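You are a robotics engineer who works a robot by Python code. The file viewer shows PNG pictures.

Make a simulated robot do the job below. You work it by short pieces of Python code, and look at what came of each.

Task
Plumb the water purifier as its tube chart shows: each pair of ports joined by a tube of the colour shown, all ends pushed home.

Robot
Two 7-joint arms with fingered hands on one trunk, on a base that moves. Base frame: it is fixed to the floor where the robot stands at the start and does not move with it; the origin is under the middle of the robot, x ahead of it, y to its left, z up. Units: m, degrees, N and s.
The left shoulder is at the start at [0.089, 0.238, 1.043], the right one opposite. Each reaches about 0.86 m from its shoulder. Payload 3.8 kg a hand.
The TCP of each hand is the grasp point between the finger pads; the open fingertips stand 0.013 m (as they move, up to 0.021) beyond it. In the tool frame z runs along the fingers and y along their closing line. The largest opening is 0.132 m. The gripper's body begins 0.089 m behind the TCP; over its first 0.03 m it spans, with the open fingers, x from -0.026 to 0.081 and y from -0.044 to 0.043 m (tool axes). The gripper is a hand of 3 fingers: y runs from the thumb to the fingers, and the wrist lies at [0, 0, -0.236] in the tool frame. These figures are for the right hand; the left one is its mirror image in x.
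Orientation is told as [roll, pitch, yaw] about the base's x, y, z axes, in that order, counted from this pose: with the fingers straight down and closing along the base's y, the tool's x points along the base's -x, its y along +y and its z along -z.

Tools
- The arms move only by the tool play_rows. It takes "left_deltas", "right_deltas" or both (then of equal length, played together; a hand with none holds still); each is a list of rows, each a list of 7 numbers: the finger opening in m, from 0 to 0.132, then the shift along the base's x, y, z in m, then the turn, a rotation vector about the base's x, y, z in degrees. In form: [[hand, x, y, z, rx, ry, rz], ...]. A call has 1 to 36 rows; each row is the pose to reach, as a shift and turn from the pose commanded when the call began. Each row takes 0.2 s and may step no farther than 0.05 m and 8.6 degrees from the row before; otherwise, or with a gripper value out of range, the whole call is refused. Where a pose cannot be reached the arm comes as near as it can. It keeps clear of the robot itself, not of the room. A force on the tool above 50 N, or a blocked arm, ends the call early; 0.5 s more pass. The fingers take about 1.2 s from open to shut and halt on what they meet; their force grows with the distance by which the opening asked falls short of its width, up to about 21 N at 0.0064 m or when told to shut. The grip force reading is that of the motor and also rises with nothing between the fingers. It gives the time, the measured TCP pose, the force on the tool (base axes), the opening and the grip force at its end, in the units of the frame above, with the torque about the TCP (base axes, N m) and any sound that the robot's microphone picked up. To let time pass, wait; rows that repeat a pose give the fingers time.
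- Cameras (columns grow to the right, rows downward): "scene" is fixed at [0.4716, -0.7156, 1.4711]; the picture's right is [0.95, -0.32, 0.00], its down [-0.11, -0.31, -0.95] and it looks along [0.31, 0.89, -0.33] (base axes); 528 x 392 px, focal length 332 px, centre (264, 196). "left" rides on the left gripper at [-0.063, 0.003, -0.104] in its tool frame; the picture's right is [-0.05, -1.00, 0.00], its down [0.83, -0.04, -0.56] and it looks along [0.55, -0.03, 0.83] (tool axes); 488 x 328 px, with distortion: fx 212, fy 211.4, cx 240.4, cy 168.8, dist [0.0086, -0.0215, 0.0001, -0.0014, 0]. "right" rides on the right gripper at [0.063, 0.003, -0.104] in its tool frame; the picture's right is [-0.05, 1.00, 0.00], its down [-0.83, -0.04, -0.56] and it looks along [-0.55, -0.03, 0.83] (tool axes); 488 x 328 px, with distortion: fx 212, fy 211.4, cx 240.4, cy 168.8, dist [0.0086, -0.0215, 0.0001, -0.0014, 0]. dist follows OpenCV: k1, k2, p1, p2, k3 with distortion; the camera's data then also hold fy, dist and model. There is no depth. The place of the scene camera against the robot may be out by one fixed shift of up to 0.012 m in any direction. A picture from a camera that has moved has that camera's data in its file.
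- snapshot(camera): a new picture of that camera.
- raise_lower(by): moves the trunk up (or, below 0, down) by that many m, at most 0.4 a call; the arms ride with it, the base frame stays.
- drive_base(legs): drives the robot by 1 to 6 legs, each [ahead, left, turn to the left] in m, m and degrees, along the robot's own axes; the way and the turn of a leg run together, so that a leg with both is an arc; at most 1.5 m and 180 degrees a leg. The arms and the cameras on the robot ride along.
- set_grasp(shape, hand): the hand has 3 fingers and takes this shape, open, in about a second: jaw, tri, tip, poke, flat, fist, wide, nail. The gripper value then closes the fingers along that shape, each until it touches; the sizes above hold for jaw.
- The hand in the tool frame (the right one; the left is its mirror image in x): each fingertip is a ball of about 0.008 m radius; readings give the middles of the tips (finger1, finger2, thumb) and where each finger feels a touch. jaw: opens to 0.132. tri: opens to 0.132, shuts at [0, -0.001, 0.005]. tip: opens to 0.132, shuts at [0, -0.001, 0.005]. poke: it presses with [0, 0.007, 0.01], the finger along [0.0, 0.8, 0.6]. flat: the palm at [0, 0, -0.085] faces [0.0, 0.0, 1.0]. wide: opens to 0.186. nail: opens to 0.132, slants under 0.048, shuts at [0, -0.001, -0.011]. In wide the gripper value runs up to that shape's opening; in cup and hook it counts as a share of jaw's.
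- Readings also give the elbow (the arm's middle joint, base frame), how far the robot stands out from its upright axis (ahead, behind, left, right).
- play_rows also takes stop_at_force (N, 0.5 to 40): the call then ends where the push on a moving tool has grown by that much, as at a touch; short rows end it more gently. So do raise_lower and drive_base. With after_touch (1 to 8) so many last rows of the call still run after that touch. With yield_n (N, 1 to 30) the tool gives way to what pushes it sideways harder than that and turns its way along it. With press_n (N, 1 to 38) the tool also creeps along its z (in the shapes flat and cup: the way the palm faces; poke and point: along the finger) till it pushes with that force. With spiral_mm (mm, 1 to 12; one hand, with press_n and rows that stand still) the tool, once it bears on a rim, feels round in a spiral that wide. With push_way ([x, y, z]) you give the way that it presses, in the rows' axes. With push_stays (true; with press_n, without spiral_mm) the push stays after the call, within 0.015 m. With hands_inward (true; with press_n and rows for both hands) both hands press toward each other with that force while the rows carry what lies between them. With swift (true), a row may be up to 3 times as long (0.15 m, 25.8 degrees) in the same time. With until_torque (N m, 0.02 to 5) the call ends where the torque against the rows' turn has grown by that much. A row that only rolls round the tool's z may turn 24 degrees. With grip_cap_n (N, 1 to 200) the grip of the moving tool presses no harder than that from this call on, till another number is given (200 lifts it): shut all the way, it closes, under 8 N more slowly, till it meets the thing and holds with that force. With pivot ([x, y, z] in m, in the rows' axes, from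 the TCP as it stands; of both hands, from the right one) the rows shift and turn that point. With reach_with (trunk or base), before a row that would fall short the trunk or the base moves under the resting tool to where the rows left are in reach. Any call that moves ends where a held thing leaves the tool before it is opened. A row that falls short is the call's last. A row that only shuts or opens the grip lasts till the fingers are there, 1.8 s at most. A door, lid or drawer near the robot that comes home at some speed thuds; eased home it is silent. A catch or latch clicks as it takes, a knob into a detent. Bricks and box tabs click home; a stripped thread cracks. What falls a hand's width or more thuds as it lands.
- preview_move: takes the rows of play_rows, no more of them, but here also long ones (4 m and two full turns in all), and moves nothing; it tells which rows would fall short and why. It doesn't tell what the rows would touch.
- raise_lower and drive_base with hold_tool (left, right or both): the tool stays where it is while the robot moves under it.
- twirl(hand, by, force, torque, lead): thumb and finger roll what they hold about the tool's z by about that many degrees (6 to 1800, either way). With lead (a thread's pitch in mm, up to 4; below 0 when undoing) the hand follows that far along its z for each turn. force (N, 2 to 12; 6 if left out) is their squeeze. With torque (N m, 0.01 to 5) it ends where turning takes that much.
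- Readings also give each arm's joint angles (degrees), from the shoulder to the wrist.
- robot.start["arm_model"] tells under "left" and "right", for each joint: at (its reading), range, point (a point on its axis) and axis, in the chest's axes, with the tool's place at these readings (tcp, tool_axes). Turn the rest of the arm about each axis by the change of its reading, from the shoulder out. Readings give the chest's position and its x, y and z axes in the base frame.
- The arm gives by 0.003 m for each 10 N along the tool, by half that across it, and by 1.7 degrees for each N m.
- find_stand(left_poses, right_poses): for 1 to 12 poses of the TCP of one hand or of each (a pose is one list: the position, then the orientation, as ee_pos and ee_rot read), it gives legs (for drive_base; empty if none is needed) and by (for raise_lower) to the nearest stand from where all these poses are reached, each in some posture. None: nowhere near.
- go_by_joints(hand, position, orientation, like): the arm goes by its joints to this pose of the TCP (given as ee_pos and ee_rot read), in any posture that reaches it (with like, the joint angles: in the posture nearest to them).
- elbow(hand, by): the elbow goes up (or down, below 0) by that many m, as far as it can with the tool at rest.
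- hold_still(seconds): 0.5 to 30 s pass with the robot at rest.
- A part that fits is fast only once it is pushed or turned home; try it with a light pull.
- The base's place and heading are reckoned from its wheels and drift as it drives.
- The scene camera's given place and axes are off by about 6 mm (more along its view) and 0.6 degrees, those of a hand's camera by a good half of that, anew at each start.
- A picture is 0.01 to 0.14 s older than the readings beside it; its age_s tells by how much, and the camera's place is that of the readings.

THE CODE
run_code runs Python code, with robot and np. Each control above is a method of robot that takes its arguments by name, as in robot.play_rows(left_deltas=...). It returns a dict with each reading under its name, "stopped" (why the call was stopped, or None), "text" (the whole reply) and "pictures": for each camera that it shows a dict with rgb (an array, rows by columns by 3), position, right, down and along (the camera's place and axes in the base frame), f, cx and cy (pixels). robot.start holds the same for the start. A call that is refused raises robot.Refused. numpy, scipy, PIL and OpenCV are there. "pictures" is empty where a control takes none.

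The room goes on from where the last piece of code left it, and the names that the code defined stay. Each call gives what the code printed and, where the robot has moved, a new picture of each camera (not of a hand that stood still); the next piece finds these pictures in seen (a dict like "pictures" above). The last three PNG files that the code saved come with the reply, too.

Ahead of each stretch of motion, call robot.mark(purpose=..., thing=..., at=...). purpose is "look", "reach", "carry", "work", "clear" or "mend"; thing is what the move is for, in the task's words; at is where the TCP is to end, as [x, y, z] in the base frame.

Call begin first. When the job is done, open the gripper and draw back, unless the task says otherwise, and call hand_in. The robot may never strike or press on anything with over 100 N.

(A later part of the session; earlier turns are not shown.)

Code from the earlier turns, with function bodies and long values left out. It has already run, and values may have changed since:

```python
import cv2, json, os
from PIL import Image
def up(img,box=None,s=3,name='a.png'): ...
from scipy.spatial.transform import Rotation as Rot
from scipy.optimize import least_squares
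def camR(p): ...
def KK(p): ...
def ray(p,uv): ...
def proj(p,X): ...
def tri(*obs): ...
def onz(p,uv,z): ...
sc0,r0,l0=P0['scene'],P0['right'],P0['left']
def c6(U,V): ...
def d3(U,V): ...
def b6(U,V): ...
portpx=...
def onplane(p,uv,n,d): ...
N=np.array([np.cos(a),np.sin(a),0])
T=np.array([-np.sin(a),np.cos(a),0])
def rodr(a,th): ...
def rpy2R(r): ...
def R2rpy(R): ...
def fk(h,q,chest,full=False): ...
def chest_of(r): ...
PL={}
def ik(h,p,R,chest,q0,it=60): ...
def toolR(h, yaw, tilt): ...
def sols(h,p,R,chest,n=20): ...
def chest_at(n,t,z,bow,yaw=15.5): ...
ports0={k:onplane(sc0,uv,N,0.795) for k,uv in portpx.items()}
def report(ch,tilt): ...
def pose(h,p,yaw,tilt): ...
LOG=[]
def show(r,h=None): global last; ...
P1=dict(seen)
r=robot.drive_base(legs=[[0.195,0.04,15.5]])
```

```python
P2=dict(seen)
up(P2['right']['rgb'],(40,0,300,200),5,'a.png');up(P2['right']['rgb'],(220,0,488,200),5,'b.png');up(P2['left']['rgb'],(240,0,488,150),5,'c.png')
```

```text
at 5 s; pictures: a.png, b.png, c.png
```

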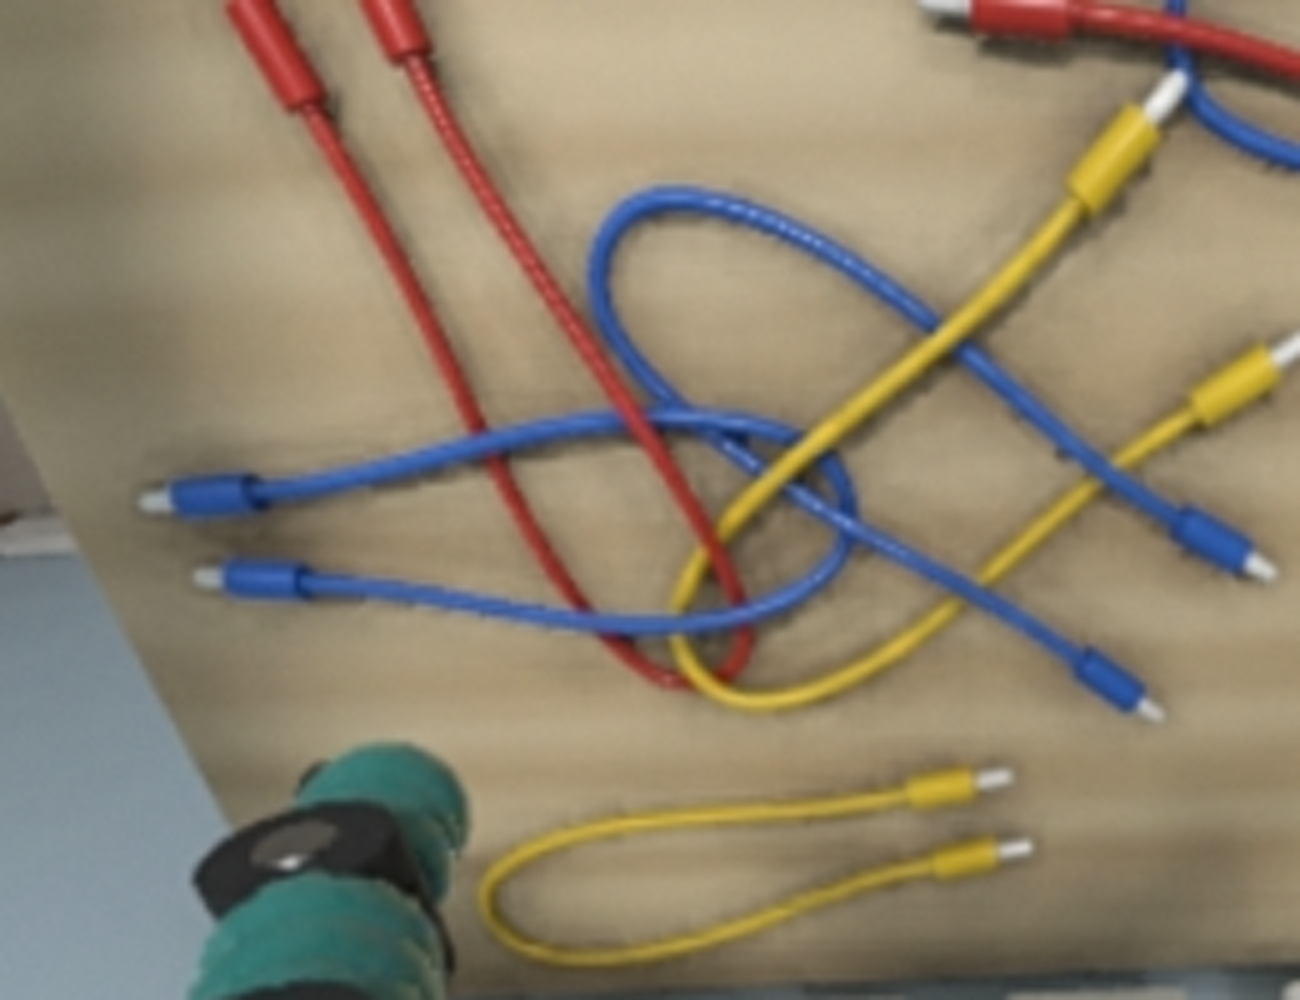

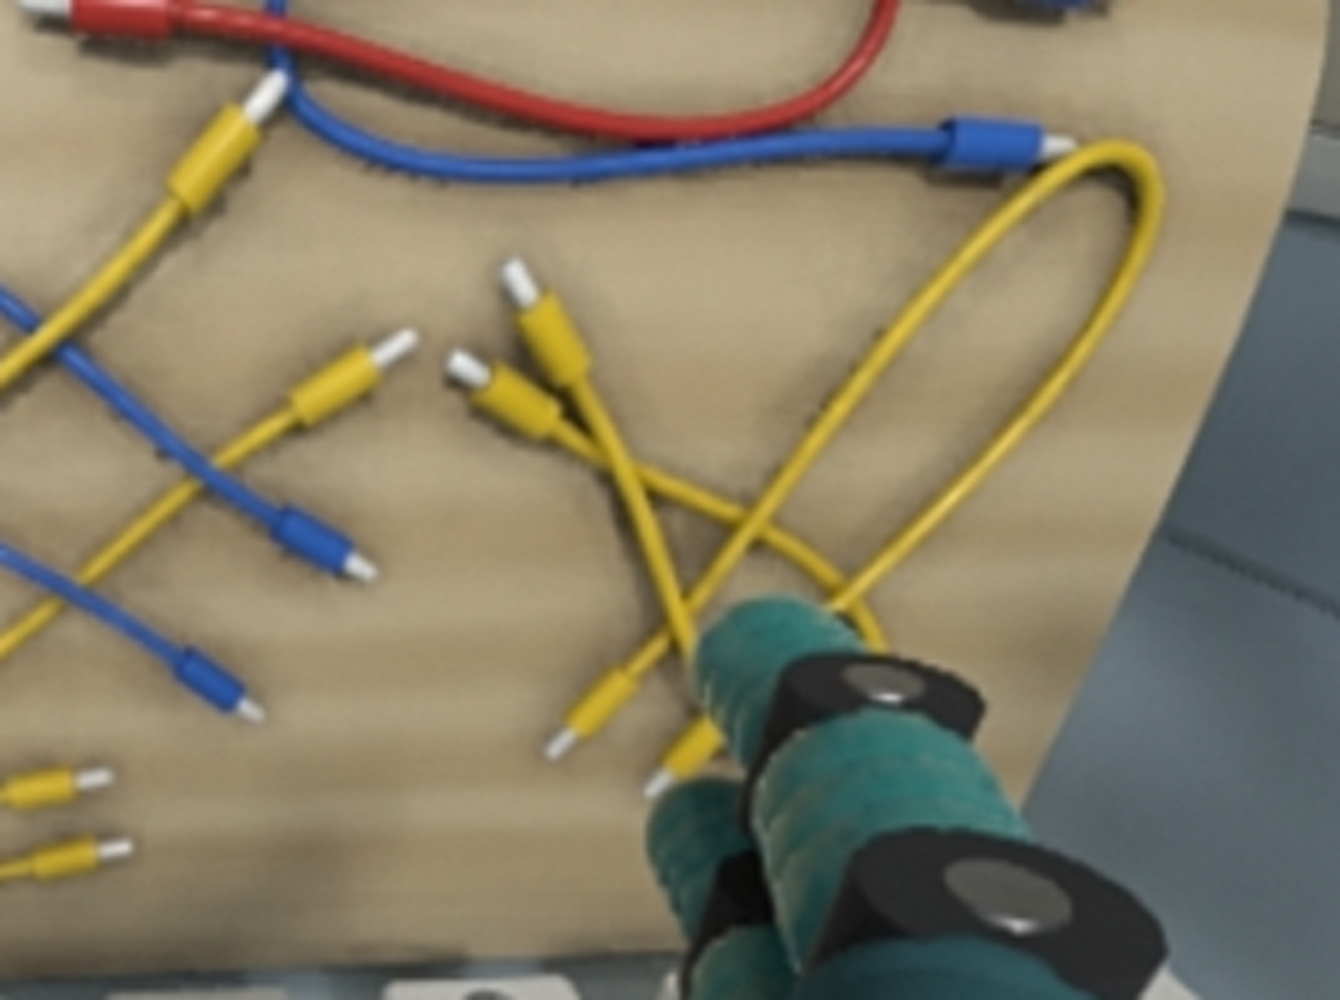

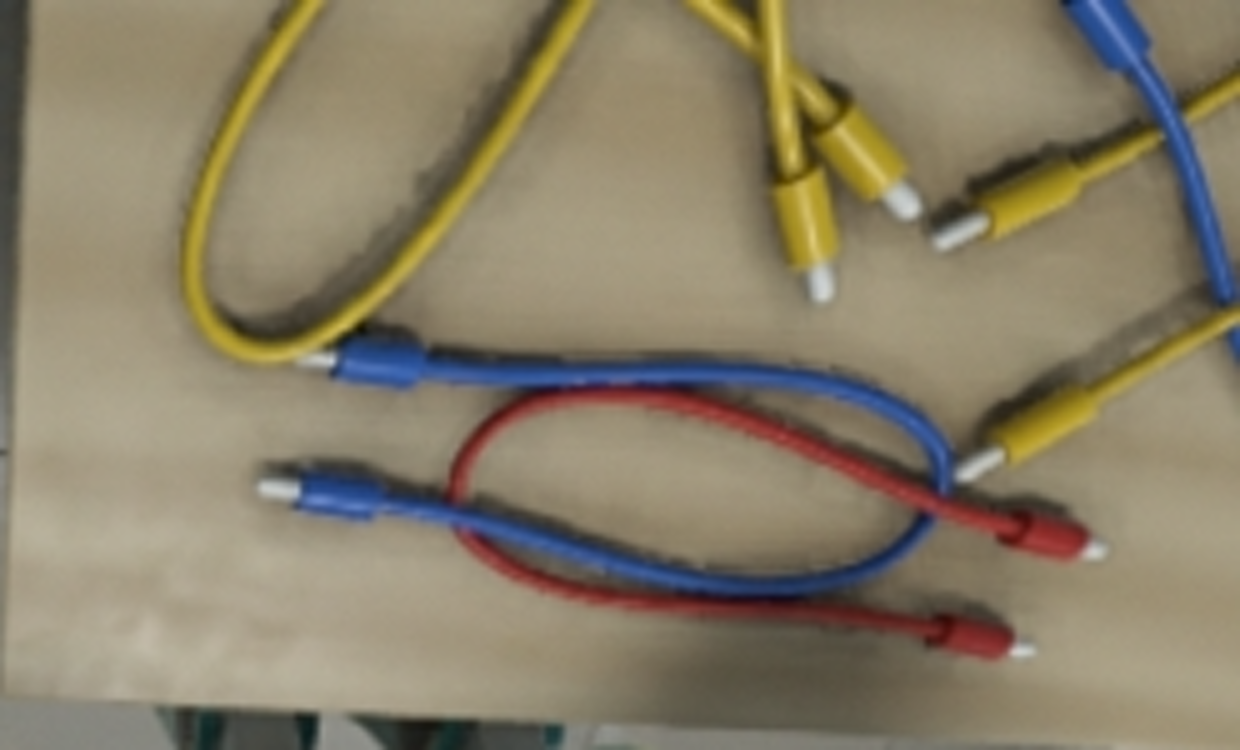

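```python
up(P2['right']['rgb'],(120,185,488,328),4,'a.png');up(P1['right']['rgb'],(190,60,488,328),5,'b.png');up(P1['scene']['rgb'],(120,230,370,392),6,'c.png')
```

```text
at 5 s; pictures: a.png, b.png, c.png
```

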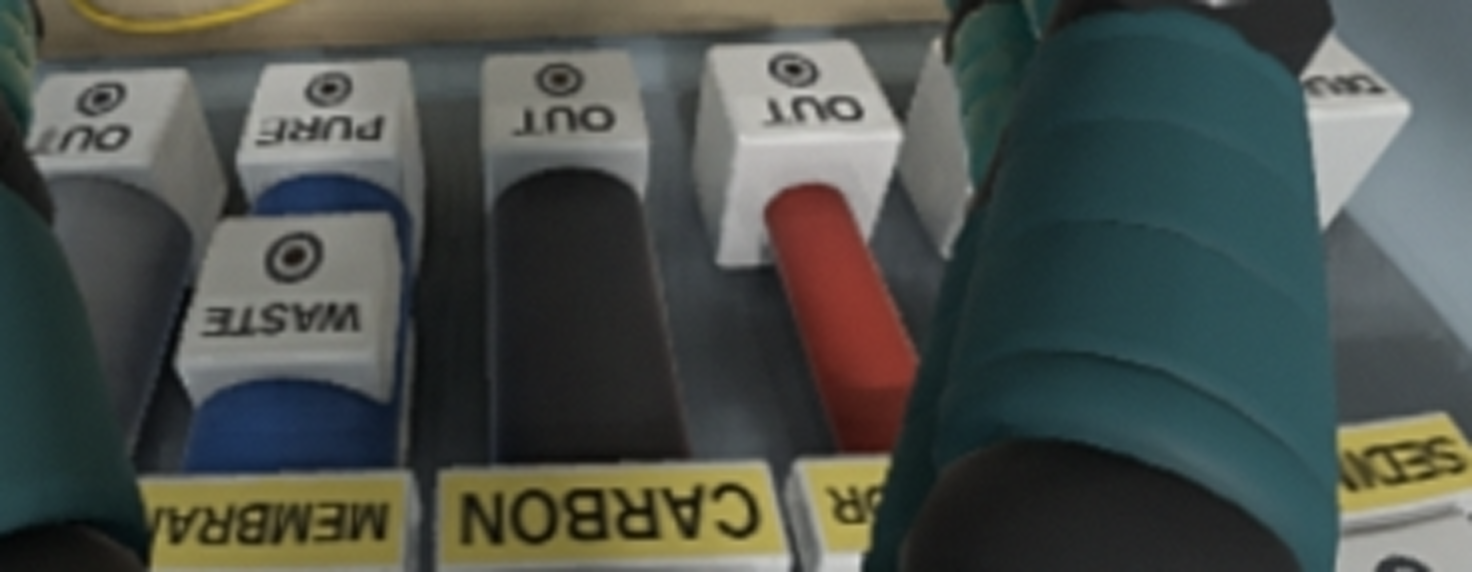

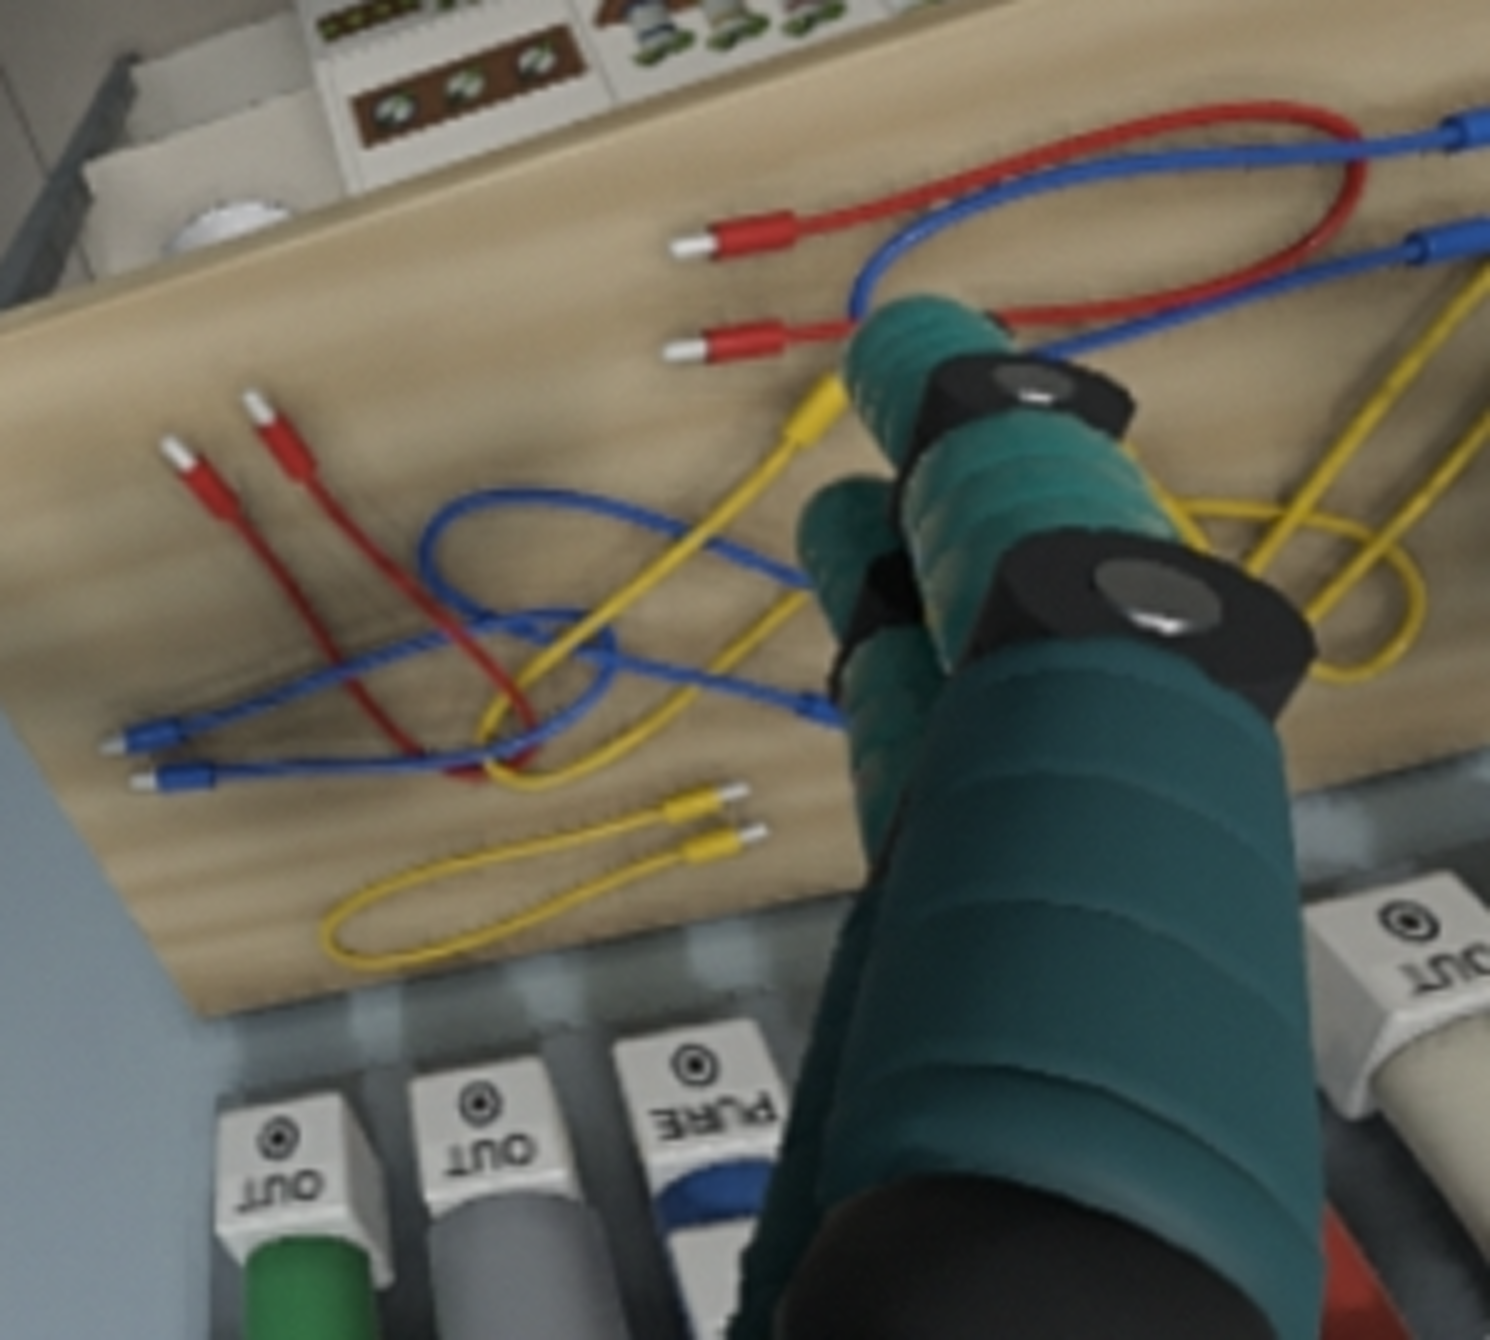

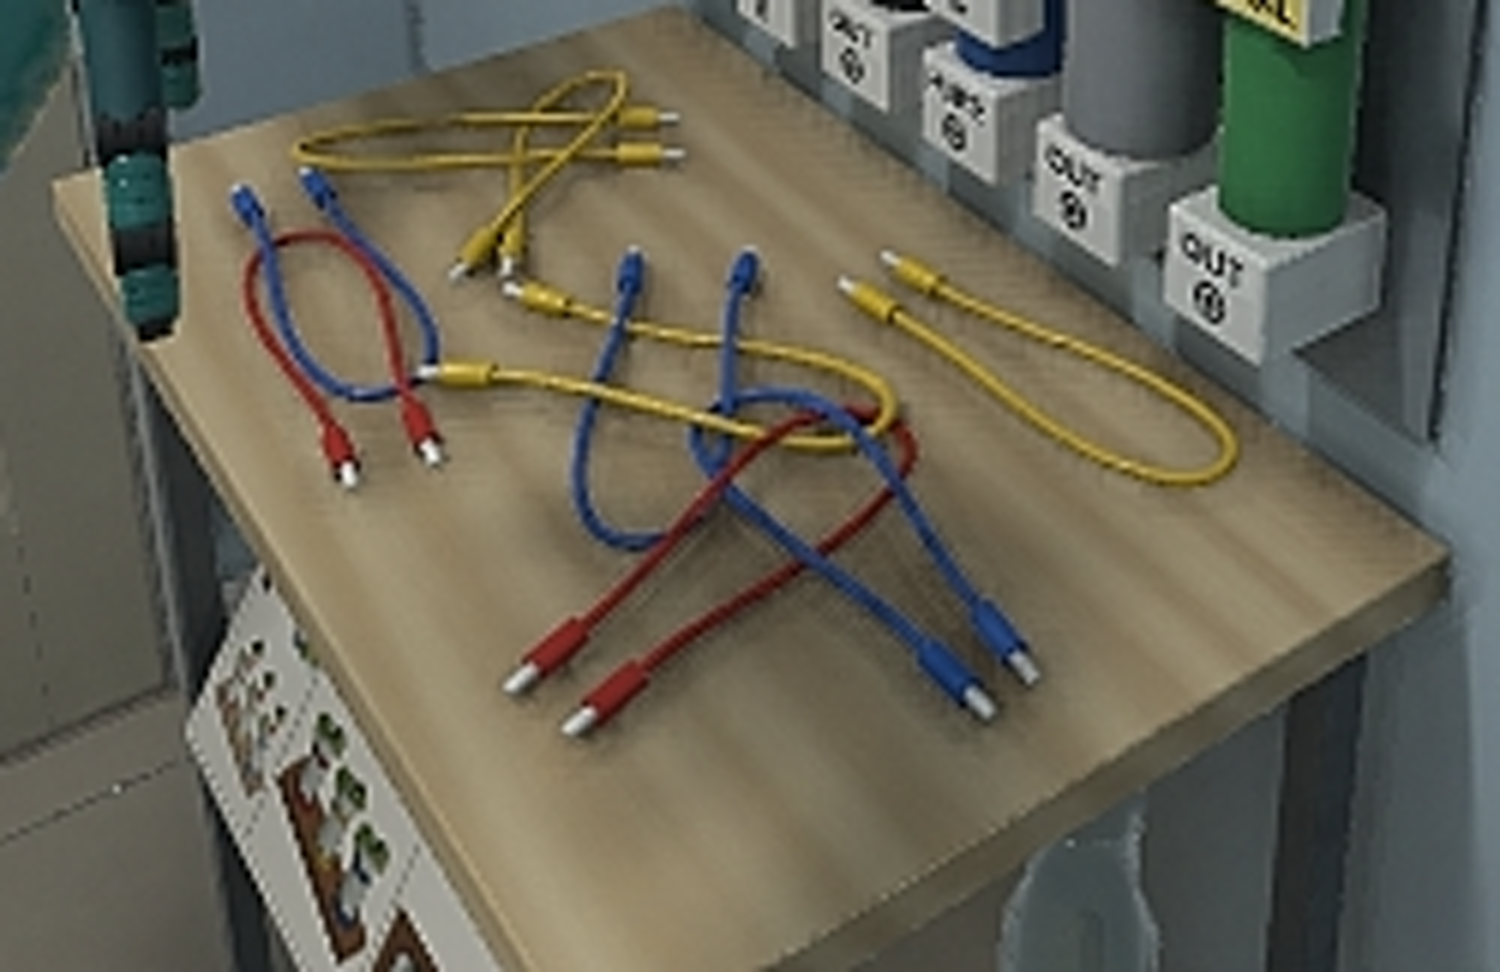

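```python
OBS=[] # (pic, cam, predrive, name, uv)
def addobs(p,cam,pre,box,s,d):
    for k,(U,V) in d.items(): OBS.append((p,cam,pre,k,np.array([box[0]+U/s,box[1]+V/s])))
addobs(sc0,'scene',0,(120,230),6,dict(RA1=(520,679),RA2=(580,720),BA1=(979,701),BA2=(1024,668),YA1=(848,287),YA2=(891,261),YB1=(513,290),YB2=(430,372),RB1=(347,474),RB2=(430,451),YC1=(668,118),YC2=(673,154),YD1=(461,270),YD2=(508,266),FL=(55,187)))
addobs(sc0,'scene',0,(0,0),1,portpx)
addobs(P1['right'],'right',1,(190,60),5,dict(RA1=(258,409),RA2=(178,454),BA1=(115,743),BA2=(144,781),YA1=(734,794),YA2=(753,834),RB1=(692,245),RB2=(685,350),MIN_OUT=(278,1139),PUMP_OUT=(480,1102),MEM_PURE=(695,1065),SED_OUT=(1408,920)))
addobs(r0,'right',1,(0,0),3,dict(RA1=(729,543),RA2=(665,574),BA1=(619,767),BA2=(643,790),YD1=(1368,549),YC2=(1381,727),YC1=(1440,729),RES_OUT=(1408,963)))
addobs(P2['right'],'right',0,(40,0),5,dict(BA1=(155,500),BA2=(208,577),YA1=(992,779),YA2=(1014,850),YB2=(1164,96),RB2=(947,8)))
addobs(P2['right'],'right',0,(220,0),5,dict(YB1=(394,346),YD2=(467,370),YD1=(520,282),YC2=(562,744),YC1=(659,783),BC1=(1060,147)))
addobs(P2['right'],'right',0,(120,185),4,dict(PUMP_OUT=(101,98),MEM_PURE=(329,89),CAR_OUT=(560,78),RES_OUT=(794,69),MEM_WASTE=(295,257)))
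addobs(P2['left'],'left',0,(240,0),5,dict(YD1=(820,283),YD2=(902,201),YB1=(960,233),YB2=(979,465),RB2=(1096,548),RB1=(1022,650),BC1=(316,358),FL=(2,695)))
addobs(l0,'left',1,(0,0),1,dict(FL=(136,104)))
CAL={'scene':np.zeros(6),'right':np.zeros(6),'left':np.zeros(6),'odo':np.zeros(3)}
def fix(p,cam,pre=0,cal=None):
    cal=cal or CAL;c=cal[cam];R=camR(p);u,_,vt=np.linalg.svd(R);R=u@vt
    pos=np.array(p['position'])+R@c[:3];R=R@Rot.from_rotvec(c[3:]).as_matrix()
    if pre:
        o=cal['odo'];Rz=rodr([0,0,1],o[2]);pos=Rz@pos+[o[0],o[1],0];R=Rz@R
    q=dict(p);q.update(position=pos,right=R[:,0],down=R[:,1],along=R[:,2]);return q
PORTN=list(portpx)
def BA(verbose=True):
    global CAL,PTS,PAN
    names=sorted({o[3] for o in OBS}-set(PORTN))
    x0=[np.zeros(21),[np.radians(15.5),0.795]]+[[ports0[k]@T,ports0[k][2]] for k in PORTN]+[tri(*[(o[0],o[4]) for o in OBS if o[3]==k])[0] for k in names]
    x0=np.concatenate(x0)
    groups={}
    for o in OBS: groups.setdefault(id(o[0]),[]).append(o)
    def unpack(x):
        cal={'scene':x[:6],'right':x[6:12],'left':x[12:18],'odo':x[18:21]}
        a,d=x[21:23];n=np.array([np.cos(a),np.sin(a),0]);t=np.array([-np.sin(a),np.cos(a),0])
        P={k:n*d+t*x[23+2*i]+[0,0,x[24+2*i]] for i,k in enumerate(PORTN)};j=23+2*len(PORTN)
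        P.update({k:x[j+3*i:j+3*i+3] for i,k in enumerate(names)});return cal,P,(a,d)
    def res(x):
        cal,P,_=unpack(x);out=[]
        for g in groups.values():
            p=fix(g[0][0],g[0][1],g[0][2],cal)
            out.append((proj(p,[P[o[3]] for o in g])-np.array([o[4] for o in g])).ravel()/0.35)
        out+=[x[:3]/0.008,x[3:6]/0.01,x[6:9]/0.0025,x[9:12]/0.006,x[12:15]/0.0025,x[15:18]/0.006,x[18:20]/0.006,x[20:21]/0.01]
        return np.concatenate(out)
    s=least_squares(res,x0,loss='soft_l1',x_scale=0.01)
    CAL,PTS,PAN=unpack(s.x);r=res(s.x)
    if verbose:
        print('rms px',np.sqrt(np.mean(r[:-21]**2))*0.35);print(CAL);print('panel',np.degrees(PAN[0]),PAN[1])
        i=0
        for g in groups.values():
            for o in g:
                e=r[i:i+2]*0.35;i+=2
                if np.abs(e).max()>0.8: print('  big',o[1],o[3],e)
BA()
N=np.array([np.cos(PAN[0]),np.sin(PAN[0]),0]);T=np.array([-N[1],N[0],0]);Z=np.array([0,0,1.])
def ntz(p): return np.array([p@N,p@T,p[2]])
def W(n,t,z): return N*n+T*t+Z*z
for k,p in PTS.items(): print(k,ntz(p))
```

```text
rms px 0.20369377820396262
{'scene': array([ 0.0007,  0.009 ,  0.0084, -0.0034, -0.0015, -0.0063]), 'right': array([-0.0012, -0.0012, -0.0024, -0.0075,  0.0028, -0.0031]), 'left': array([-0.0006, -0.002 , -0.0009,  0.0013, -0.005 ,  0.0002]), 'odo': array([-0.0003, -0.002 ,  0.0066])}
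panel 16.111325111643385 0.8042036951112869
  big right RB2 [-0.0648 -1.0576]
  big left BC1 [-0.0869  0.9004]
FEED [0.8042 0.2591 1.1498]
SED_IN [0.8042 0.168  1.1485]
RES_IN [0.8042 0.0741 1.1527]
CAR_IN [ 0.8042 -0.0194  1.1517]
MEM_IN [ 0.8042 -0.1122  1.1506]
PUMP_IN [ 0.8042 -0.2022  1.151 ]
MIN_IN [ 0.8042 -0.2933  1.1518]
DRAIN [0.8042 0.2548 0.9706]
SED_OUT [0.8042 0.1589 0.9698]
RES_OUT [0.8042 0.0673 0.9703]
CAR_OUT [ 0.8042 -0.0229  0.9698]
MEM_PURE [ 0.8042 -0.1135  0.9707]
PUMP_OUT [ 0.8042 -0.2042  0.9704]
MIN_OUT [ 0.8042 -0.2953  0.9712]
MEM_WASTE [ 0.8042 -0.1132  1.0459]
UV_OUT [ 0.8042 -0.0439  1.2317]
UV_IN [ 0.8042 -0.2669  1.2316]
TANK_IN [0.8042 0.1444 1.2524]
BA1 [ 0.6577 -0.3255  0.8571]
BA2 [ 0.6851 -0.3211  0.8566]
BC1 [0.5859 0.2314 0.8594]
FL [0.4617 0.3223 0.8425]
RA1 [ 0.5149 -0.2076  0.8548]
RA2 [ 0.5232 -0.2426  0.8554]
RB1 [ 0.503  -0.0476  0.855 ]
RB2 [ 0.5425 -0.0536  0.8548]
YA1 [ 0.7795 -0.0558  0.8598]
YA2 [ 0.8132 -0.0488  0.8596]
YB1 [0.6318 0.0461 0.8562]
YB2 [0.5662 0.0044 0.8552]
YC1 [0.7959 0.1666 0.8551]
YC2 [0.7759 0.1248 0.8555]
YD1 [0.616  0.0823 0.855 ]
YD2 [0.639  0.069  0.8573]
at 5 s; pictures: none, as the robot has not moved
```

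```python
robot.mark(purpose='reach',thing='yellow tube',at=[0.70,0.33,0.86])
r=robot.set_grasp(shape='tip',hand='right');print(r['text']);show(r)
```

```text
clock: 5.7
left_ee_pos: [0.4609, 0.4724, 1.108]
left_ee_rot: [-0.1, -0.1, 15.8]
left_contact_force: [0.6, 0.5, 0.9]
left_moment: [0.03, -0.01, -0.01]
left_gripper_width: 0.1319
left_finger_force: 0.0
left_shape: jaw
left_fingertips: [[-0.0123, 0.0739, 0.0057], [0.0127, 0.0746, 0.0053], [-0.0009, -0.0751, 0.0038]]
left_joint angles: [70.4, 80.9, -26.2, 115.0, -73.9, 115.1, -35.0]
left_elbow: [0.2345, 0.6187, 1.2111]
right_ee_pos: [0.6234, 0.1338, 1.1071]
right_ee_rot: [0.2, -0.1, 15.8]
right_contact_force: [0.9, 0.4, 0.2]
right_moment: [0.04, -0.06, 0.0]
right_gripper_width: 0.1318
right_finger_force: 0.0
right_shape: tip
right_fingertips: [[0.013, 0.0735, 0.0045], [-0.012, 0.0736, 0.0052], [0.0, -0.0753, 0.0041]]
right_joint angles: [97.1, 38.6, -47.9, 94.4, 95.1, -114.6, -12.2]
right_elbow: [0.6124, -0.1346, 1.2178]
trunk travel left (down, up): [-0.47, 0.012]
robot x, y, heading: [0.1906, 0.0632, 15.7]
stands out: [0.479, 0.28, 0.591, 0.383]
chest position: [0.1816, 0.0665, 1.175]
chest axes: [[0.9465, 0.2685, -0.1789], [-0.2729, 0.9621, 0.0], [0.1721, 0.0488, 0.9839]]
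stopped: None t 5.7
left pos [0.4609, 0.4724, 1.108] rot [-0.1, -0.1, 15.8] F [0.6, 0.5, 0.9] M [0.03, -0.01, -0.01] w 0.1319 gf 0.0 q [70.4, 80.9, -26.2, 115.0, -73.9, 115.1, -35.0]
right pos [0.6234, 0.1338, 1.1071] rot [0.2, -0.1, 15.8] F [0.9, 0.4, 0.2] M [0.04, -0.06, 0.0] w 0.1318 gf 0.0 q [97.1, 38.6, -47.9, 94.4, 95.1, -114.6, -12.2]
at 6 s; pictures: scene
```

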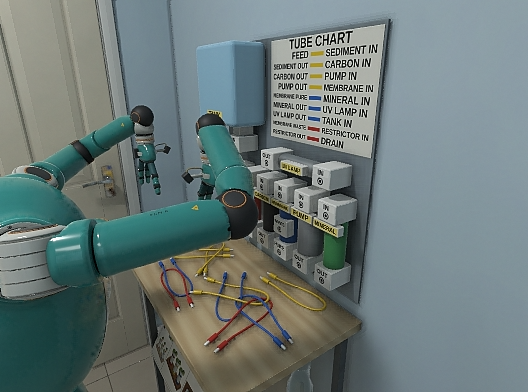

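```python
pr=fix(P2['right'],'right')
def g5(x0,U,V): return onz(pr,(x0+U/5,V/5),0.856)
for n,x0,pts in [('YB2',40,[(1183,73),(1147,116),(1085,200)]),('YB1',220,[(416,336),(372,361),(297,412)]),('BB1',220,[(377,575),(347,558),(279,521)]),('BB2',220,[(263,718),(239,702),(181,662)]),('YA1',220,[(112,777),(73,782),(9,792)])]:
    a=[g5(x0,*p) for p in pts];d=a[0]-a[2]
    print(n,'stem',np.linalg.norm(a[0]-a[1]).round(4),'sleeve',np.linalg.norm(a[1]-a[2]).round(4),'mid',ntz((a[1]+a[2])/2),'yaw',np.degrees(np.arctan2(d[1],d[0])).round(1))
print('dia',np.linalg.norm(g5(40,1098,145)-g5(40,1133,171)))
def cur(h,r=None):
    r=r or last;return np.array(r[h+'_ee_pos'],float),rpy2R(r[h+'_ee_rot'])
def spline_path(wps,vmax=0.04,wmax=7.5,ease=True):
    # wps: list of (p,R,opening); returns poses sampled on a rounded path
    from scipy.spatial.transform import Slerp
    from scipy.ndimage import gaussian_filter1d
    seg=[max(np.linalg.norm(b[0]-a[0])/vmax,np.degrees(Rot.from_matrix(b[1]@a[1].T).magnitude())/wmax,0.3) for a,b in zip(wps,wps[1:])]
    s=np.r_[0,np.cumsum(seg)];u=np.linspace(0,s[-1],400)
    P=np.array([np.interp(u,s,[w[0][i] for w in wps]) for i in range(3)]).T
    Q=Slerp(s,Rot.from_matrix([w[1] for w in wps]))(u).as_quat()
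    for i in range(1,len(Q)):
        if Q[i]@Q[i-1]<0:Q[i]*=-1
    O=np.interp(u,s,[w[2] for w in wps])
    sg=min(0.6/(u[1]-u[0]),60)
    def sm(A):
        n=len(A);E=np.concatenate([2*A[0]-A[:0:-1],A,2*A[-1]-A[-2::-1]]);return gaussian_filter1d(E,sg,axis=0)[n-1:2*n-1]
    P=sm(P);Q=sm(Q);Q/=np.linalg.norm(Q,axis=1)[:,None]
    n=int(np.ceil(s[-1]))
    w=np.ones(n) if not ease or n<2 else np.r_[0.55,np.ones(n-1),0.5]
    idx=np.round(np.cumsum(w)/w.sum()*399).astype(int)
    return [(P[i],Rot.from_quat(Q[i]).as_matrix(),float(O[i])) for i in idx]
def torows(path,p0,R0_):
    return [[round(float(np.clip(o,0,0.132)),4)]+[float(x) for x in (p-p0)]+[float(x) for x in Rot.from_matrix(R@R0_.T).as_rotvec(degrees=True)] for p,R,o in path]
OPEN={'left':0.132,'right':0.132}
def plan(h,wps,**k):
    p0,R=cur(h);return torows(spline_path([(p0,R,OPEN[h])]+list(wps),**k),p0,R)
def play(left=None,right=None,quiet=False,**kw):
    a={}
    if left is not None and right is not None:
        n=max(len(left),len(right));left=left+[left[-1]]*(n-len(left));right=right+[right[-1]]*(n-len(right))
    if left is not None:a['left_deltas']=left
    if right is not None:a['right_deltas']=right
    r=robot.play_rows(**a,**kw)
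    for h,x in (('left',left),('right',right)):
        if x is not None: OPEN[h]=x[-1][0]
    show(r,None if len(a)==2 else ('left' if left is not None else 'right'))
    extra=[l for l in r['text'].split('\n') if not l.startswith(('left_ee','right_ee','left_con','right_con','left_mom','right_mom','left_grip','right_grip','left_finger','right_finger','left_shape','right_shape','left_joint','right_joint','left_elbow','right_elbow','clock','trunk','robot x','stands','chest'))]
    if extra: print('\n'.join(extra))
    return r
def prev(left=None,right=None):
    a={}
    if left is not None and right is not None:
        n=max(len(left),len(right));left=left+[left[-1]]*(n-len(left));right=right+[right[-1]]*(n-len(right))
    if left is not None:a['left_deltas']=left
    if right is not None:a['right_deltas']=right
    r=robot.preview_move(**a);print(len(list(a.values())[0]),'rows:',r['text']);return r
```

```text
YB2 stem 0.0134 sleeve 0.0259 mid [ 0.5801 -0.009   0.856 ] yaw 152.7
YB1 stem 0.0144 sleeve 0.0264 mid [0.6425 0.0284 0.856 ] yaw 136.0
BB1 stem 0.0127 sleeve 0.0277 mid [0.6911 0.0248 0.856 ] yaw 75.3
BB2 stem 0.0116 sleeve 0.0276 mid [ 0.7425 -0.01    0.856 ] yaw 67.3
YA1 stem 0.0154 sleeve 0.0256 mid [ 0.7841 -0.0761  0.856 ] yaw 112.6
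dia 0.011949562313391662
at 6 s; pictures: none, as the robot has not moved
```

```python
g=W(0.7425,-0.010,0.856);Rg=toolR('right',67.3,25)
rows=plan('right',[(g-Rg[:,2]*0.07,Rg,0.03)])
prev(right=rows)
robot.mark(purpose='reach',thing='blue tube',at=g.tolist())
r=play(right=rows);print(r['right_fingertips'])
```

```text
9 rows: every row is in reach
right fingertips at the last pose, as now bent (base frame): [[0.633, 0.19, 0.91], [0.641, 0.21, 0.92], [0.774, 0.142, 0.916]]
stopped: None t 8.0
right pos [0.7053, 0.1704, 0.9198] rot [-0.3, -25.1, 67.1] F [0.1, -0.1, -0.4] M [0.0, 0.01, 0.0] w 0.0321 gf 0.0 q [77.2, 46.5, -61.7, 99.7, 72.2, -69.4, -73.3]
right joints allow a turn about the tool's z of: [290.0, -100.0]
[[0.0118, 0.022, 0.0058], [-0.0117, 0.0219, 0.0058], [0.0, -0.0257, 0.004]]
at 8 s; pictures: scene, right
```

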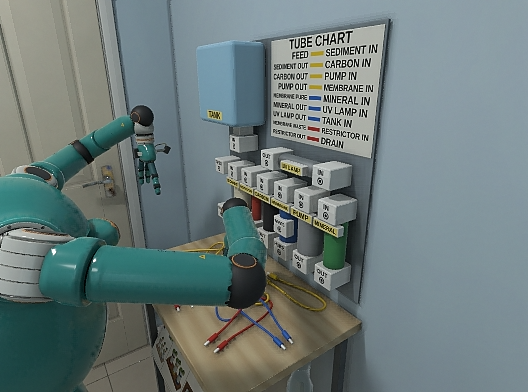

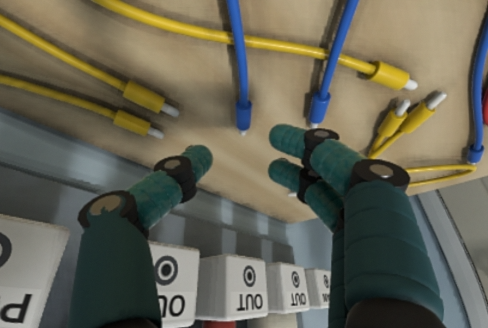

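```python
P3=dict(seen);r3=last
up(P3['right']['rgb'],(90,40,420,270),4,'a.png')
p,R=cur('right');pr=fix(P3['right'],'right')
print(proj(pr,[p+R@np.array(t) for t in last['right_fingertips']]),proj(pr,g))
```

```text
[[278.7515 138.1035]
 [276.5986 171.5435]
 [198.9967 160.5329]] [[241.4924 117.3702]]
at 8 s; pictures: a.png
```

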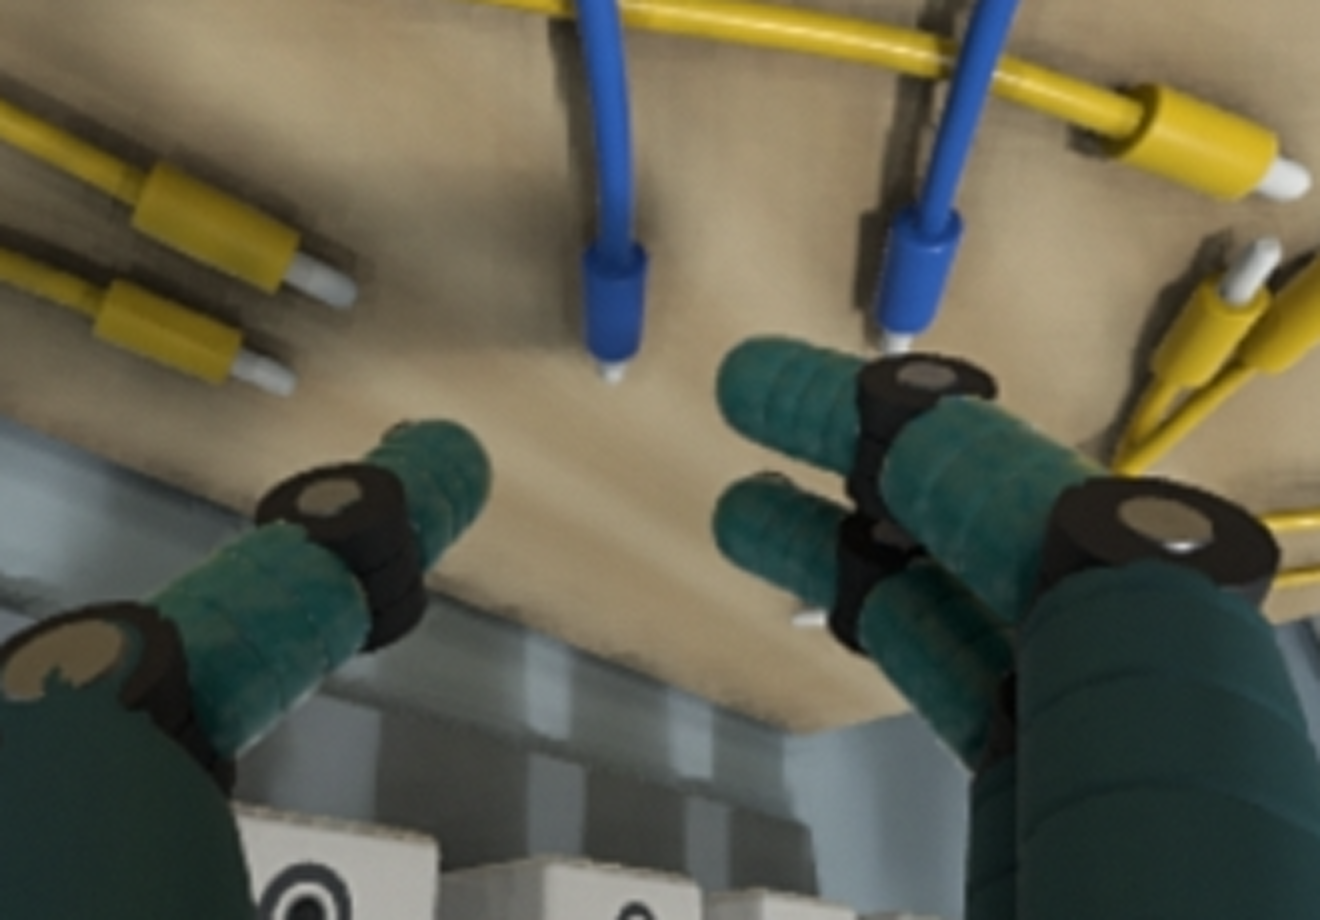

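```python
from scipy.ndimage import map_coordinates, gaussian_filter
from scipy.optimize import minimize
def colmap(rgb,col):
    f=rgb.astype(float);r,g,b=f[...,0],f[...,1],f[...,2];s=f.sum(2)+40
    if col=='blue': return np.clip((b-g)/s*5,-0.1,1)
    if col=='red': return np.clip((r-g)/s*3,0,1)
    if col=='yellow': return np.clip((np.minimum(r,g*1.1)-b)/s*3,0,1)
    if col=='white': return np.clip(f.min(2)/160.,0,1.3)
def circ(c,a,r,n=28):
    e1=np.cross(a,[0.3,0.2,0.93]);e1/=np.linalg.norm(e1);e2=np.cross(a,e1);th=np.linspace(0,2*np.pi,n,endpoint=False)
    return c+r*(np.outer(np.cos(th),e1)+np.outer(np.sin(th),e2))
SL,SR,STL,STR=0.013,0.006,0.014,0.0032
def hulls(p,c,a):
    s=proj(p,np.vstack([circ(c-a*SL,a,SR),circ(c+a*SL,a,SR)]))
    t=proj(p,np.vstack([circ(c+a*SL,a,STR,16),circ(c+a*(SL+STL-STR),a,STR,16),circ(c+a*(SL+STL-STR*0.5),a,STR*0.866,16),circ(c+a*(SL+STL-STR*0.134),a,STR*0.5,12),[c+a*(SL+STL)]]))
    return [x[cv2.convexHull(x.astype(np.float32),returnPoints=False).ravel()] for x in (s,t)]
def contour(h,n):
    hh=np.vstack([h,h[:1]]);d=np.r_[0,np.cumsum(np.linalg.norm(np.diff(hh,axis=0),axis=1))];u=np.linspace(0,d[-1],n,endpoint=False)
    P=np.c_[np.interp(u,d,hh[:,0]),np.interp(u,d,hh[:,1])];t=np.roll(P,-1,0)-np.roll(P,1,0);t/=np.linalg.norm(t,axis=1)[:,None]+1e-9
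    nn=np.c_[t[:,1],-t[:,0]]
    if ((P-P.mean(0))*nn).sum()<0: nn=-nn
    return P,nn
def samp(M,P): return map_coordinates(M,[P[:,1]-0.5,P[:,0]-0.5],order=1,mode='nearest')
def plugscore(views,c,a,e,ws=0.4):
    s=0
    for p,C,Wm in views:
        h,t=hulls(p,c,a);P,n=contour(h,90);s+=np.mean(samp(C,P-n*e)-samp(C,P+n*e))
        if ws:
            P,n=contour(t,40);s+=ws*np.mean(np.clip(samp(Wm,P-n*e)-samp(Wm,P+n*e),-0.1,0.6))
    return s
def hd(yaw,pitch=0):
    y,p=np.radians([yaw,pitch]);return np.array([np.cos(y)*np.cos(p),np.sin(y)*np.cos(p),np.sin(p)])
def fitplug(pics,col,c0,yaw0,pitch0=0,free='xyw',ws=0.4,scales=(3,1.5,0.8)):
    x=np.r_[np.array(c0)*1000,yaw0/3,pitch0/3];idx=['xyzwp'.index(k) for k in free]
    for e in scales:
        views=[(p,gaussian_filter(colmap(p['rgb'],col),e*0.5),gaussian_filter(colmap(p['rgb'],'white'),e*0.4)) for p in pics]
        def f(y):
            z=x.copy();z[idx]=y;return -plugscore(views,z[:3]/1000,hd(z[3]*3,z[4]*3),e,ws)
        y0=x[idx];s=minimize(f,y0,method='Nelder-Mead',options=dict(initial_simplex=np.vstack([y0,y0+np.eye(len(y0))*e]),xatol=0.03,fatol=1e-4,maxfev=500));x[idx]=s.x
    return x[:3]/1000,x[3]*3,x[4]*3,-s.fun/len(pics)
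def overlay(p,plugs=(),pts=(),half=45,s=8,center=None,flip=False):
    if center is None: center=proj(p,plugs[0][0] if len(plugs) else pts[0])[0]
    x0,y0=int(center[0])-half,int(center[1])-half
    img=cv2.copyMakeBorder(p['rgb'],400,400,400,400,cv2.BORDER_CONSTANT)[y0+400:y0+400+2*half,x0+400:x0+400+2*half]
    o=np.ascontiguousarray(cv2.resize(img,None,fx=s,fy=s,interpolation=cv2.INTER_CUBIC))
    f=lambda P:np.round(((P-[x0,y0])*s-0.5)*8).astype(np.int32)
    for c,a in plugs:
        for h in hulls(p,c,a): cv2.polylines(o,[f(h)],True,(255,0,255),1,cv2.LINE_AA,3)
        cv2.polylines(o,[f(proj(p,circ(c-a*SL,a,SR)))],True,(255,128,0),1,cv2.LINE_AA,3)
    for X in pts:
        q=f(proj(p,X))[0]//8;cv2.drawMarker(o,(int(q[0]),int(q[1])),(0,255,0),cv2.MARKER_CROSS,14,1)
    print('crop origin',x0,y0,'scale',s)
    return o[::-1,::-1] if flip else o
def save(*imgs,name='a.png'):
    H=max(i.shape[0] for i in imgs);Image.fromarray(np.hstack([np.pad(i,((0,H-i.shape[0]),(0,4),(0,0))) for i in imgs])).save(name)
A=fix(P3['right'],'right');B=fix(P2['right'],'right')
for nm,col,c0,y0 in [('BB2','blue',g,67),('BB1','blue',W(0.6911,0.0248,0.856),75),('YB1','yellow',W(0.6425,0.0284,0.856),136),('YA1','yellow',W(0.7841,-0.0761,0.856),112)]:
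    f1=fitplug([A],col,c0,y0);f2=fitplug([A,B],col,f1[0],f1[1],free='xyzw');print(nm,ntz(f1[0]),np.round(f1[1:],2),ntz(f2[0]),np.round(f2[1:],2))
    if nm=='BB2': fb=f2
    if nm=='YA1': fy=f2
save(overlay(A,[(fb[0],hd(fb[1]))],half=35),overlay(A,[(fy[0],hd(fy[1]))],half=35))
p,R=cur('right')
for n,uv,x in [('f1 dist',(321.3,133.5),0.022),('f1 mid',(381.3,170),0.023),('th dist',(172.5,164),0.010),('th mid',(105.5,205),0.011)]:
    X=onplane(A,uv,R[:,0],R[:,0]@p+x);print(n,R.T@(X-p))
```

```text
BB2 [ 0.7394 -0.0109  0.856 ] [64.08  0.    0.51] [ 0.7395 -0.0113  0.8575] [63.82  0.    0.55]
BB1 [0.6883 0.0241 0.856 ] [71.49  0.    0.53] [0.6887 0.0225 0.859 ] [71.95  0.    0.55]
YB1 [0.6396 0.0288 0.856 ] [136.06   0.     0.32] [0.6402 0.0276 0.8571] [133.7    0.     0.28]
YA1 [ 0.7827 -0.075   0.856 ] [113.47   0.     0.3 ] [ 0.7851 -0.0745  0.8537] [113.57   0.     0.33]
crop origin 208 81 scale 8
crop origin 110 62 scale 8
f1 dist [ 0.022  0.039 -0.012]
f1 mid [ 0.023   0.0489 -0.0452]
th dist [ 0.01   -0.0346 -0.0148]
th mid [ 0.011  -0.0527 -0.0445]
at 8 s; pictures: a.png
```

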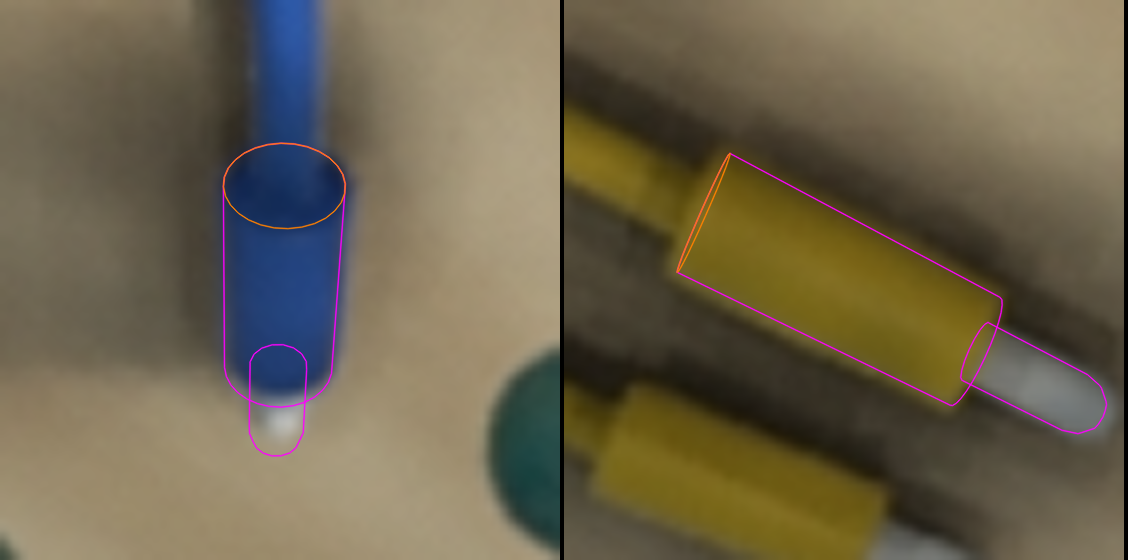

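```python
def colmap(rgb,col):
    f=rgb.astype(float);r,g,b=f[...,0],f[...,1],f[...,2];s=f.sum(2)+40
    if col=='blue': return np.clip((b-g)/120.,-0.3,1)*1.5
    if col=='red': return np.clip((r-g)/120.,0,1)*1.3
    if col=='yellow': return np.clip((g-b)/120.,0,1.3)*1.3
    if col=='white': return np.clip(f.min(2)/160.,0,1.3)
for SR in (0.006,0.0065,0.007):
  for SL in (0.013,0.014,0.015):
    out=[]
    for nm,col,c0,y0 in [('BB2','blue',fb[0],64),('BB1','blue',W(0.6887,0.0225,0.858),72),('YB1','yellow',W(0.640,0.0276,0.857),134),('YA1','yellow',W(0.784,-0.0745,0.856),113)]:
        f2=fitplug([A,B],col,c0,y0,free='xyzwp',scales=(1.2,0.8));out.append(np.r_[f2[0][2],f2[2],f2[3]])
    print(SR,SL,np.round(np.array(out).T,3).tolist(),np.array(out)[:,2].sum().round(3))
```

```text
0.006 0.013 [[0.858, 0.859, 0.856, 0.854], [-5.992, -6.948, 5.328, 1.535], [0.408, 0.461, 0.405, 0.421]] 1.695
0.006 0.014 [[0.859, 0.859, 0.856, 0.853], [-8.301, -8.845, 5.462, 3.38], [0.408, 0.461, 0.39, 0.414]] 1.672
0.006 0.015 [[0.859, 0.86, 0.855, 0.852], [-9.835, -10.513, 5.675, 4.883], [0.404, 0.457, 0.37, 0.393]] 1.624
0.0065 0.013 [[0.857, 0.859, 0.857, 0.853], [-6.224, -6.665, 0.708, 2.307], [0.405, 0.454, 0.393, 0.415]] 1.667
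0.0065 0.014 [[0.858, 0.859, 0.855, 0.853], [-8.012, -8.839, 5.7, 1.528], [0.4, 0.45, 0.382, 0.407]] 1.639
0.0065 0.015 [[0.858, 0.859, 0.855, 0.852], [-10.122, -10.465, 5.781, 5.462], [0.394, 0.441, 0.363, 0.387]] 1.585
0.007 0.013 [[0.856, 0.858, 0.857, 0.853], [-6.121, -6.106, -1.998, -1.149], [0.381, 0.428, 0.374, 0.397]] 1.58
0.007 0.014 [[0.857, 0.858, 0.855, 0.852], [-8.166, -8.877, 5.479, 4.788], [0.373, 0.42, 0.359, 0.388]] 1.54
0.007 0.015 [[0.858, 0.859, 0.855, 0.851], [-9.798, -10.693, 5.439, 6.809], [0.364, 0.408, 0.339, 0.366]] 1.477
at 8 s; pictures: none, as the robot has not moved
```

```python
SR,SL=0.0062,0.013
def gframe(h,th,psi=25.):
    s=1 if h=='right' else -1;ps=np.radians(psi);t=np.radians(th)
    u=np.array([s*np.sin(ps),np.cos(ps),0]);v=np.array([-s*np.cos(ps),np.sin(ps),0]);z=np.array([0,0,1.])
    a=v*np.cos(t)+z*np.sin(t);up_=v*np.sin(t)-z*np.cos(t)
    return np.c_[a,np.cross(up_,a),up_],np.array([s*0.006,0,0.005])
def wframe(a,roll=0):
    l=np.cross(Z,a);l/=np.linalg.norm(l);return np.c_[a,l,np.cross(a,l)]@rodr([1,0,0],np.radians(roll))
def gpose(h,q,a,th=45,roll=0,psi=25.):
    G,c=gframe(h,th,psi);R=wframe(a,roll)@G.T;return q-R@c,R
fb=fitplug([A,B],'blue',fb[0],64,-6,free='xyzwp',scales=(1.2,0.8));print(ntz(fb[0]),fb[1:])
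a=hd(fb[1],fb[2]);q=fb[0]-a*0.0085;print(ntz(q))
pg,Rg=gpose('right',q,a)
print(ntz(pg),R2rpy(Rg),ntz(pg+Rg@[0.081,0.021,-0.092]),ntz(pg+Rg@[0,0,-0.236]))
rows=plan('right',[(pg+Z*0.035-a*0.004,Rg,0.019),(pg+Z*0.012,Rg,0.019)],vmax=0.03)
prev(right=rows)
r=play(right=rows,stop_at_force=None) if False else play(right=rows)
print(r['right_fingertips'])
```

```text
[ 0.7397 -0.0111  0.8579] (np.float64(63.88022595765814), np.float64(-5.901907725179873), np.float64(0.4088336142865645))
[ 0.734  -0.0173  0.8587]
[ 0.7366 -0.0183  0.8661] [ 18.954  -34.8593  32.8803] [ 0.6245 -0.0625  0.8968] [ 0.6365 -0.1285  1.0492]
6 rows: every row is in reach
right fingertips at the last pose, as now bent (base frame): [[0.69, 0.198, 0.873], [0.707, 0.209, 0.887], [0.73, 0.17, 0.868]]
stopped: None t 9.6
right pos [0.712, 0.1864, 0.8775] rot [19.3, -34.9, 33.0] F [0.1, 0.2, 0.4] M [0.0, 0.02, 0.0] w 0.0174 gf 0.1 q [63.2, 45.2, -57.1, 103.0, 55.2, -55.6, -44.5]
right joints allow a turn about the tool's z of: [270.0, -280.0]
[[0.0127, 0.0177, 0.0059], [-0.0118, 0.0181, 0.0066], [-0.0006, -0.0183, 0.0042]]
at 10 s; pictures: scene, right
```

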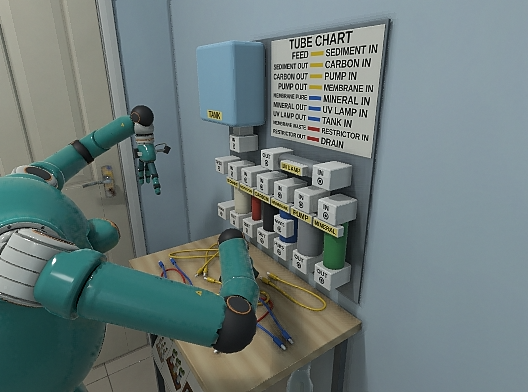

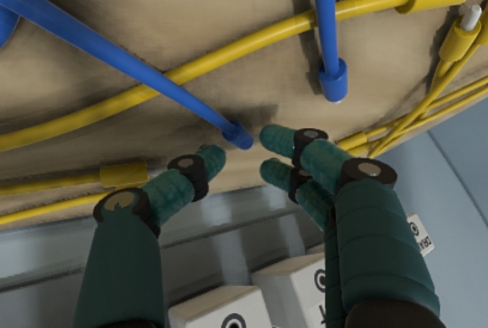

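```python
P4=dict(seen);A4=fix(P4['right'],'right')
f3=fitplug([A4,A,B],'blue',fb[0],fb[1],fb[2],free='xyzwp',scales=(1.2,0.8));print(ntz(f3[0]),f3[1:])
f4=fitplug([A4,A],'blue',fb[0],fb[1],fb[2],free='xyzwp',scales=(1.2,0.8));print(ntz(f4[0]),f4[1:])
def tips(h,r=None):
    r=r or last;p,R=cur(h,r);return [p+R@np.array(t) for t in r[h+'_fingertips']]
print([ntz(t) for t in tips('right')])
save(overlay(A4,[(fb[0],hd(fb[1],fb[2]))],tips('right'),half=60))
```

```text
[ 0.7388 -0.0122  0.8592] (np.float64(63.61172565438578), np.float64(-7.428668546440538), np.float64(0.32243644161530327))
[ 0.7372 -0.0139  0.86  ] (np.float64(64.35429253717786), np.float64(-6.79201815126988), np.float64(0.2504460547529606))
[array([ 0.7202, -0.0037,  0.8705]), array([0.7396, 0.0028, 0.884 ]), array([ 0.7463, -0.0319,  0.8696])]
crop origin 181 76 scale 8
at 10 s; pictures: a.png
```

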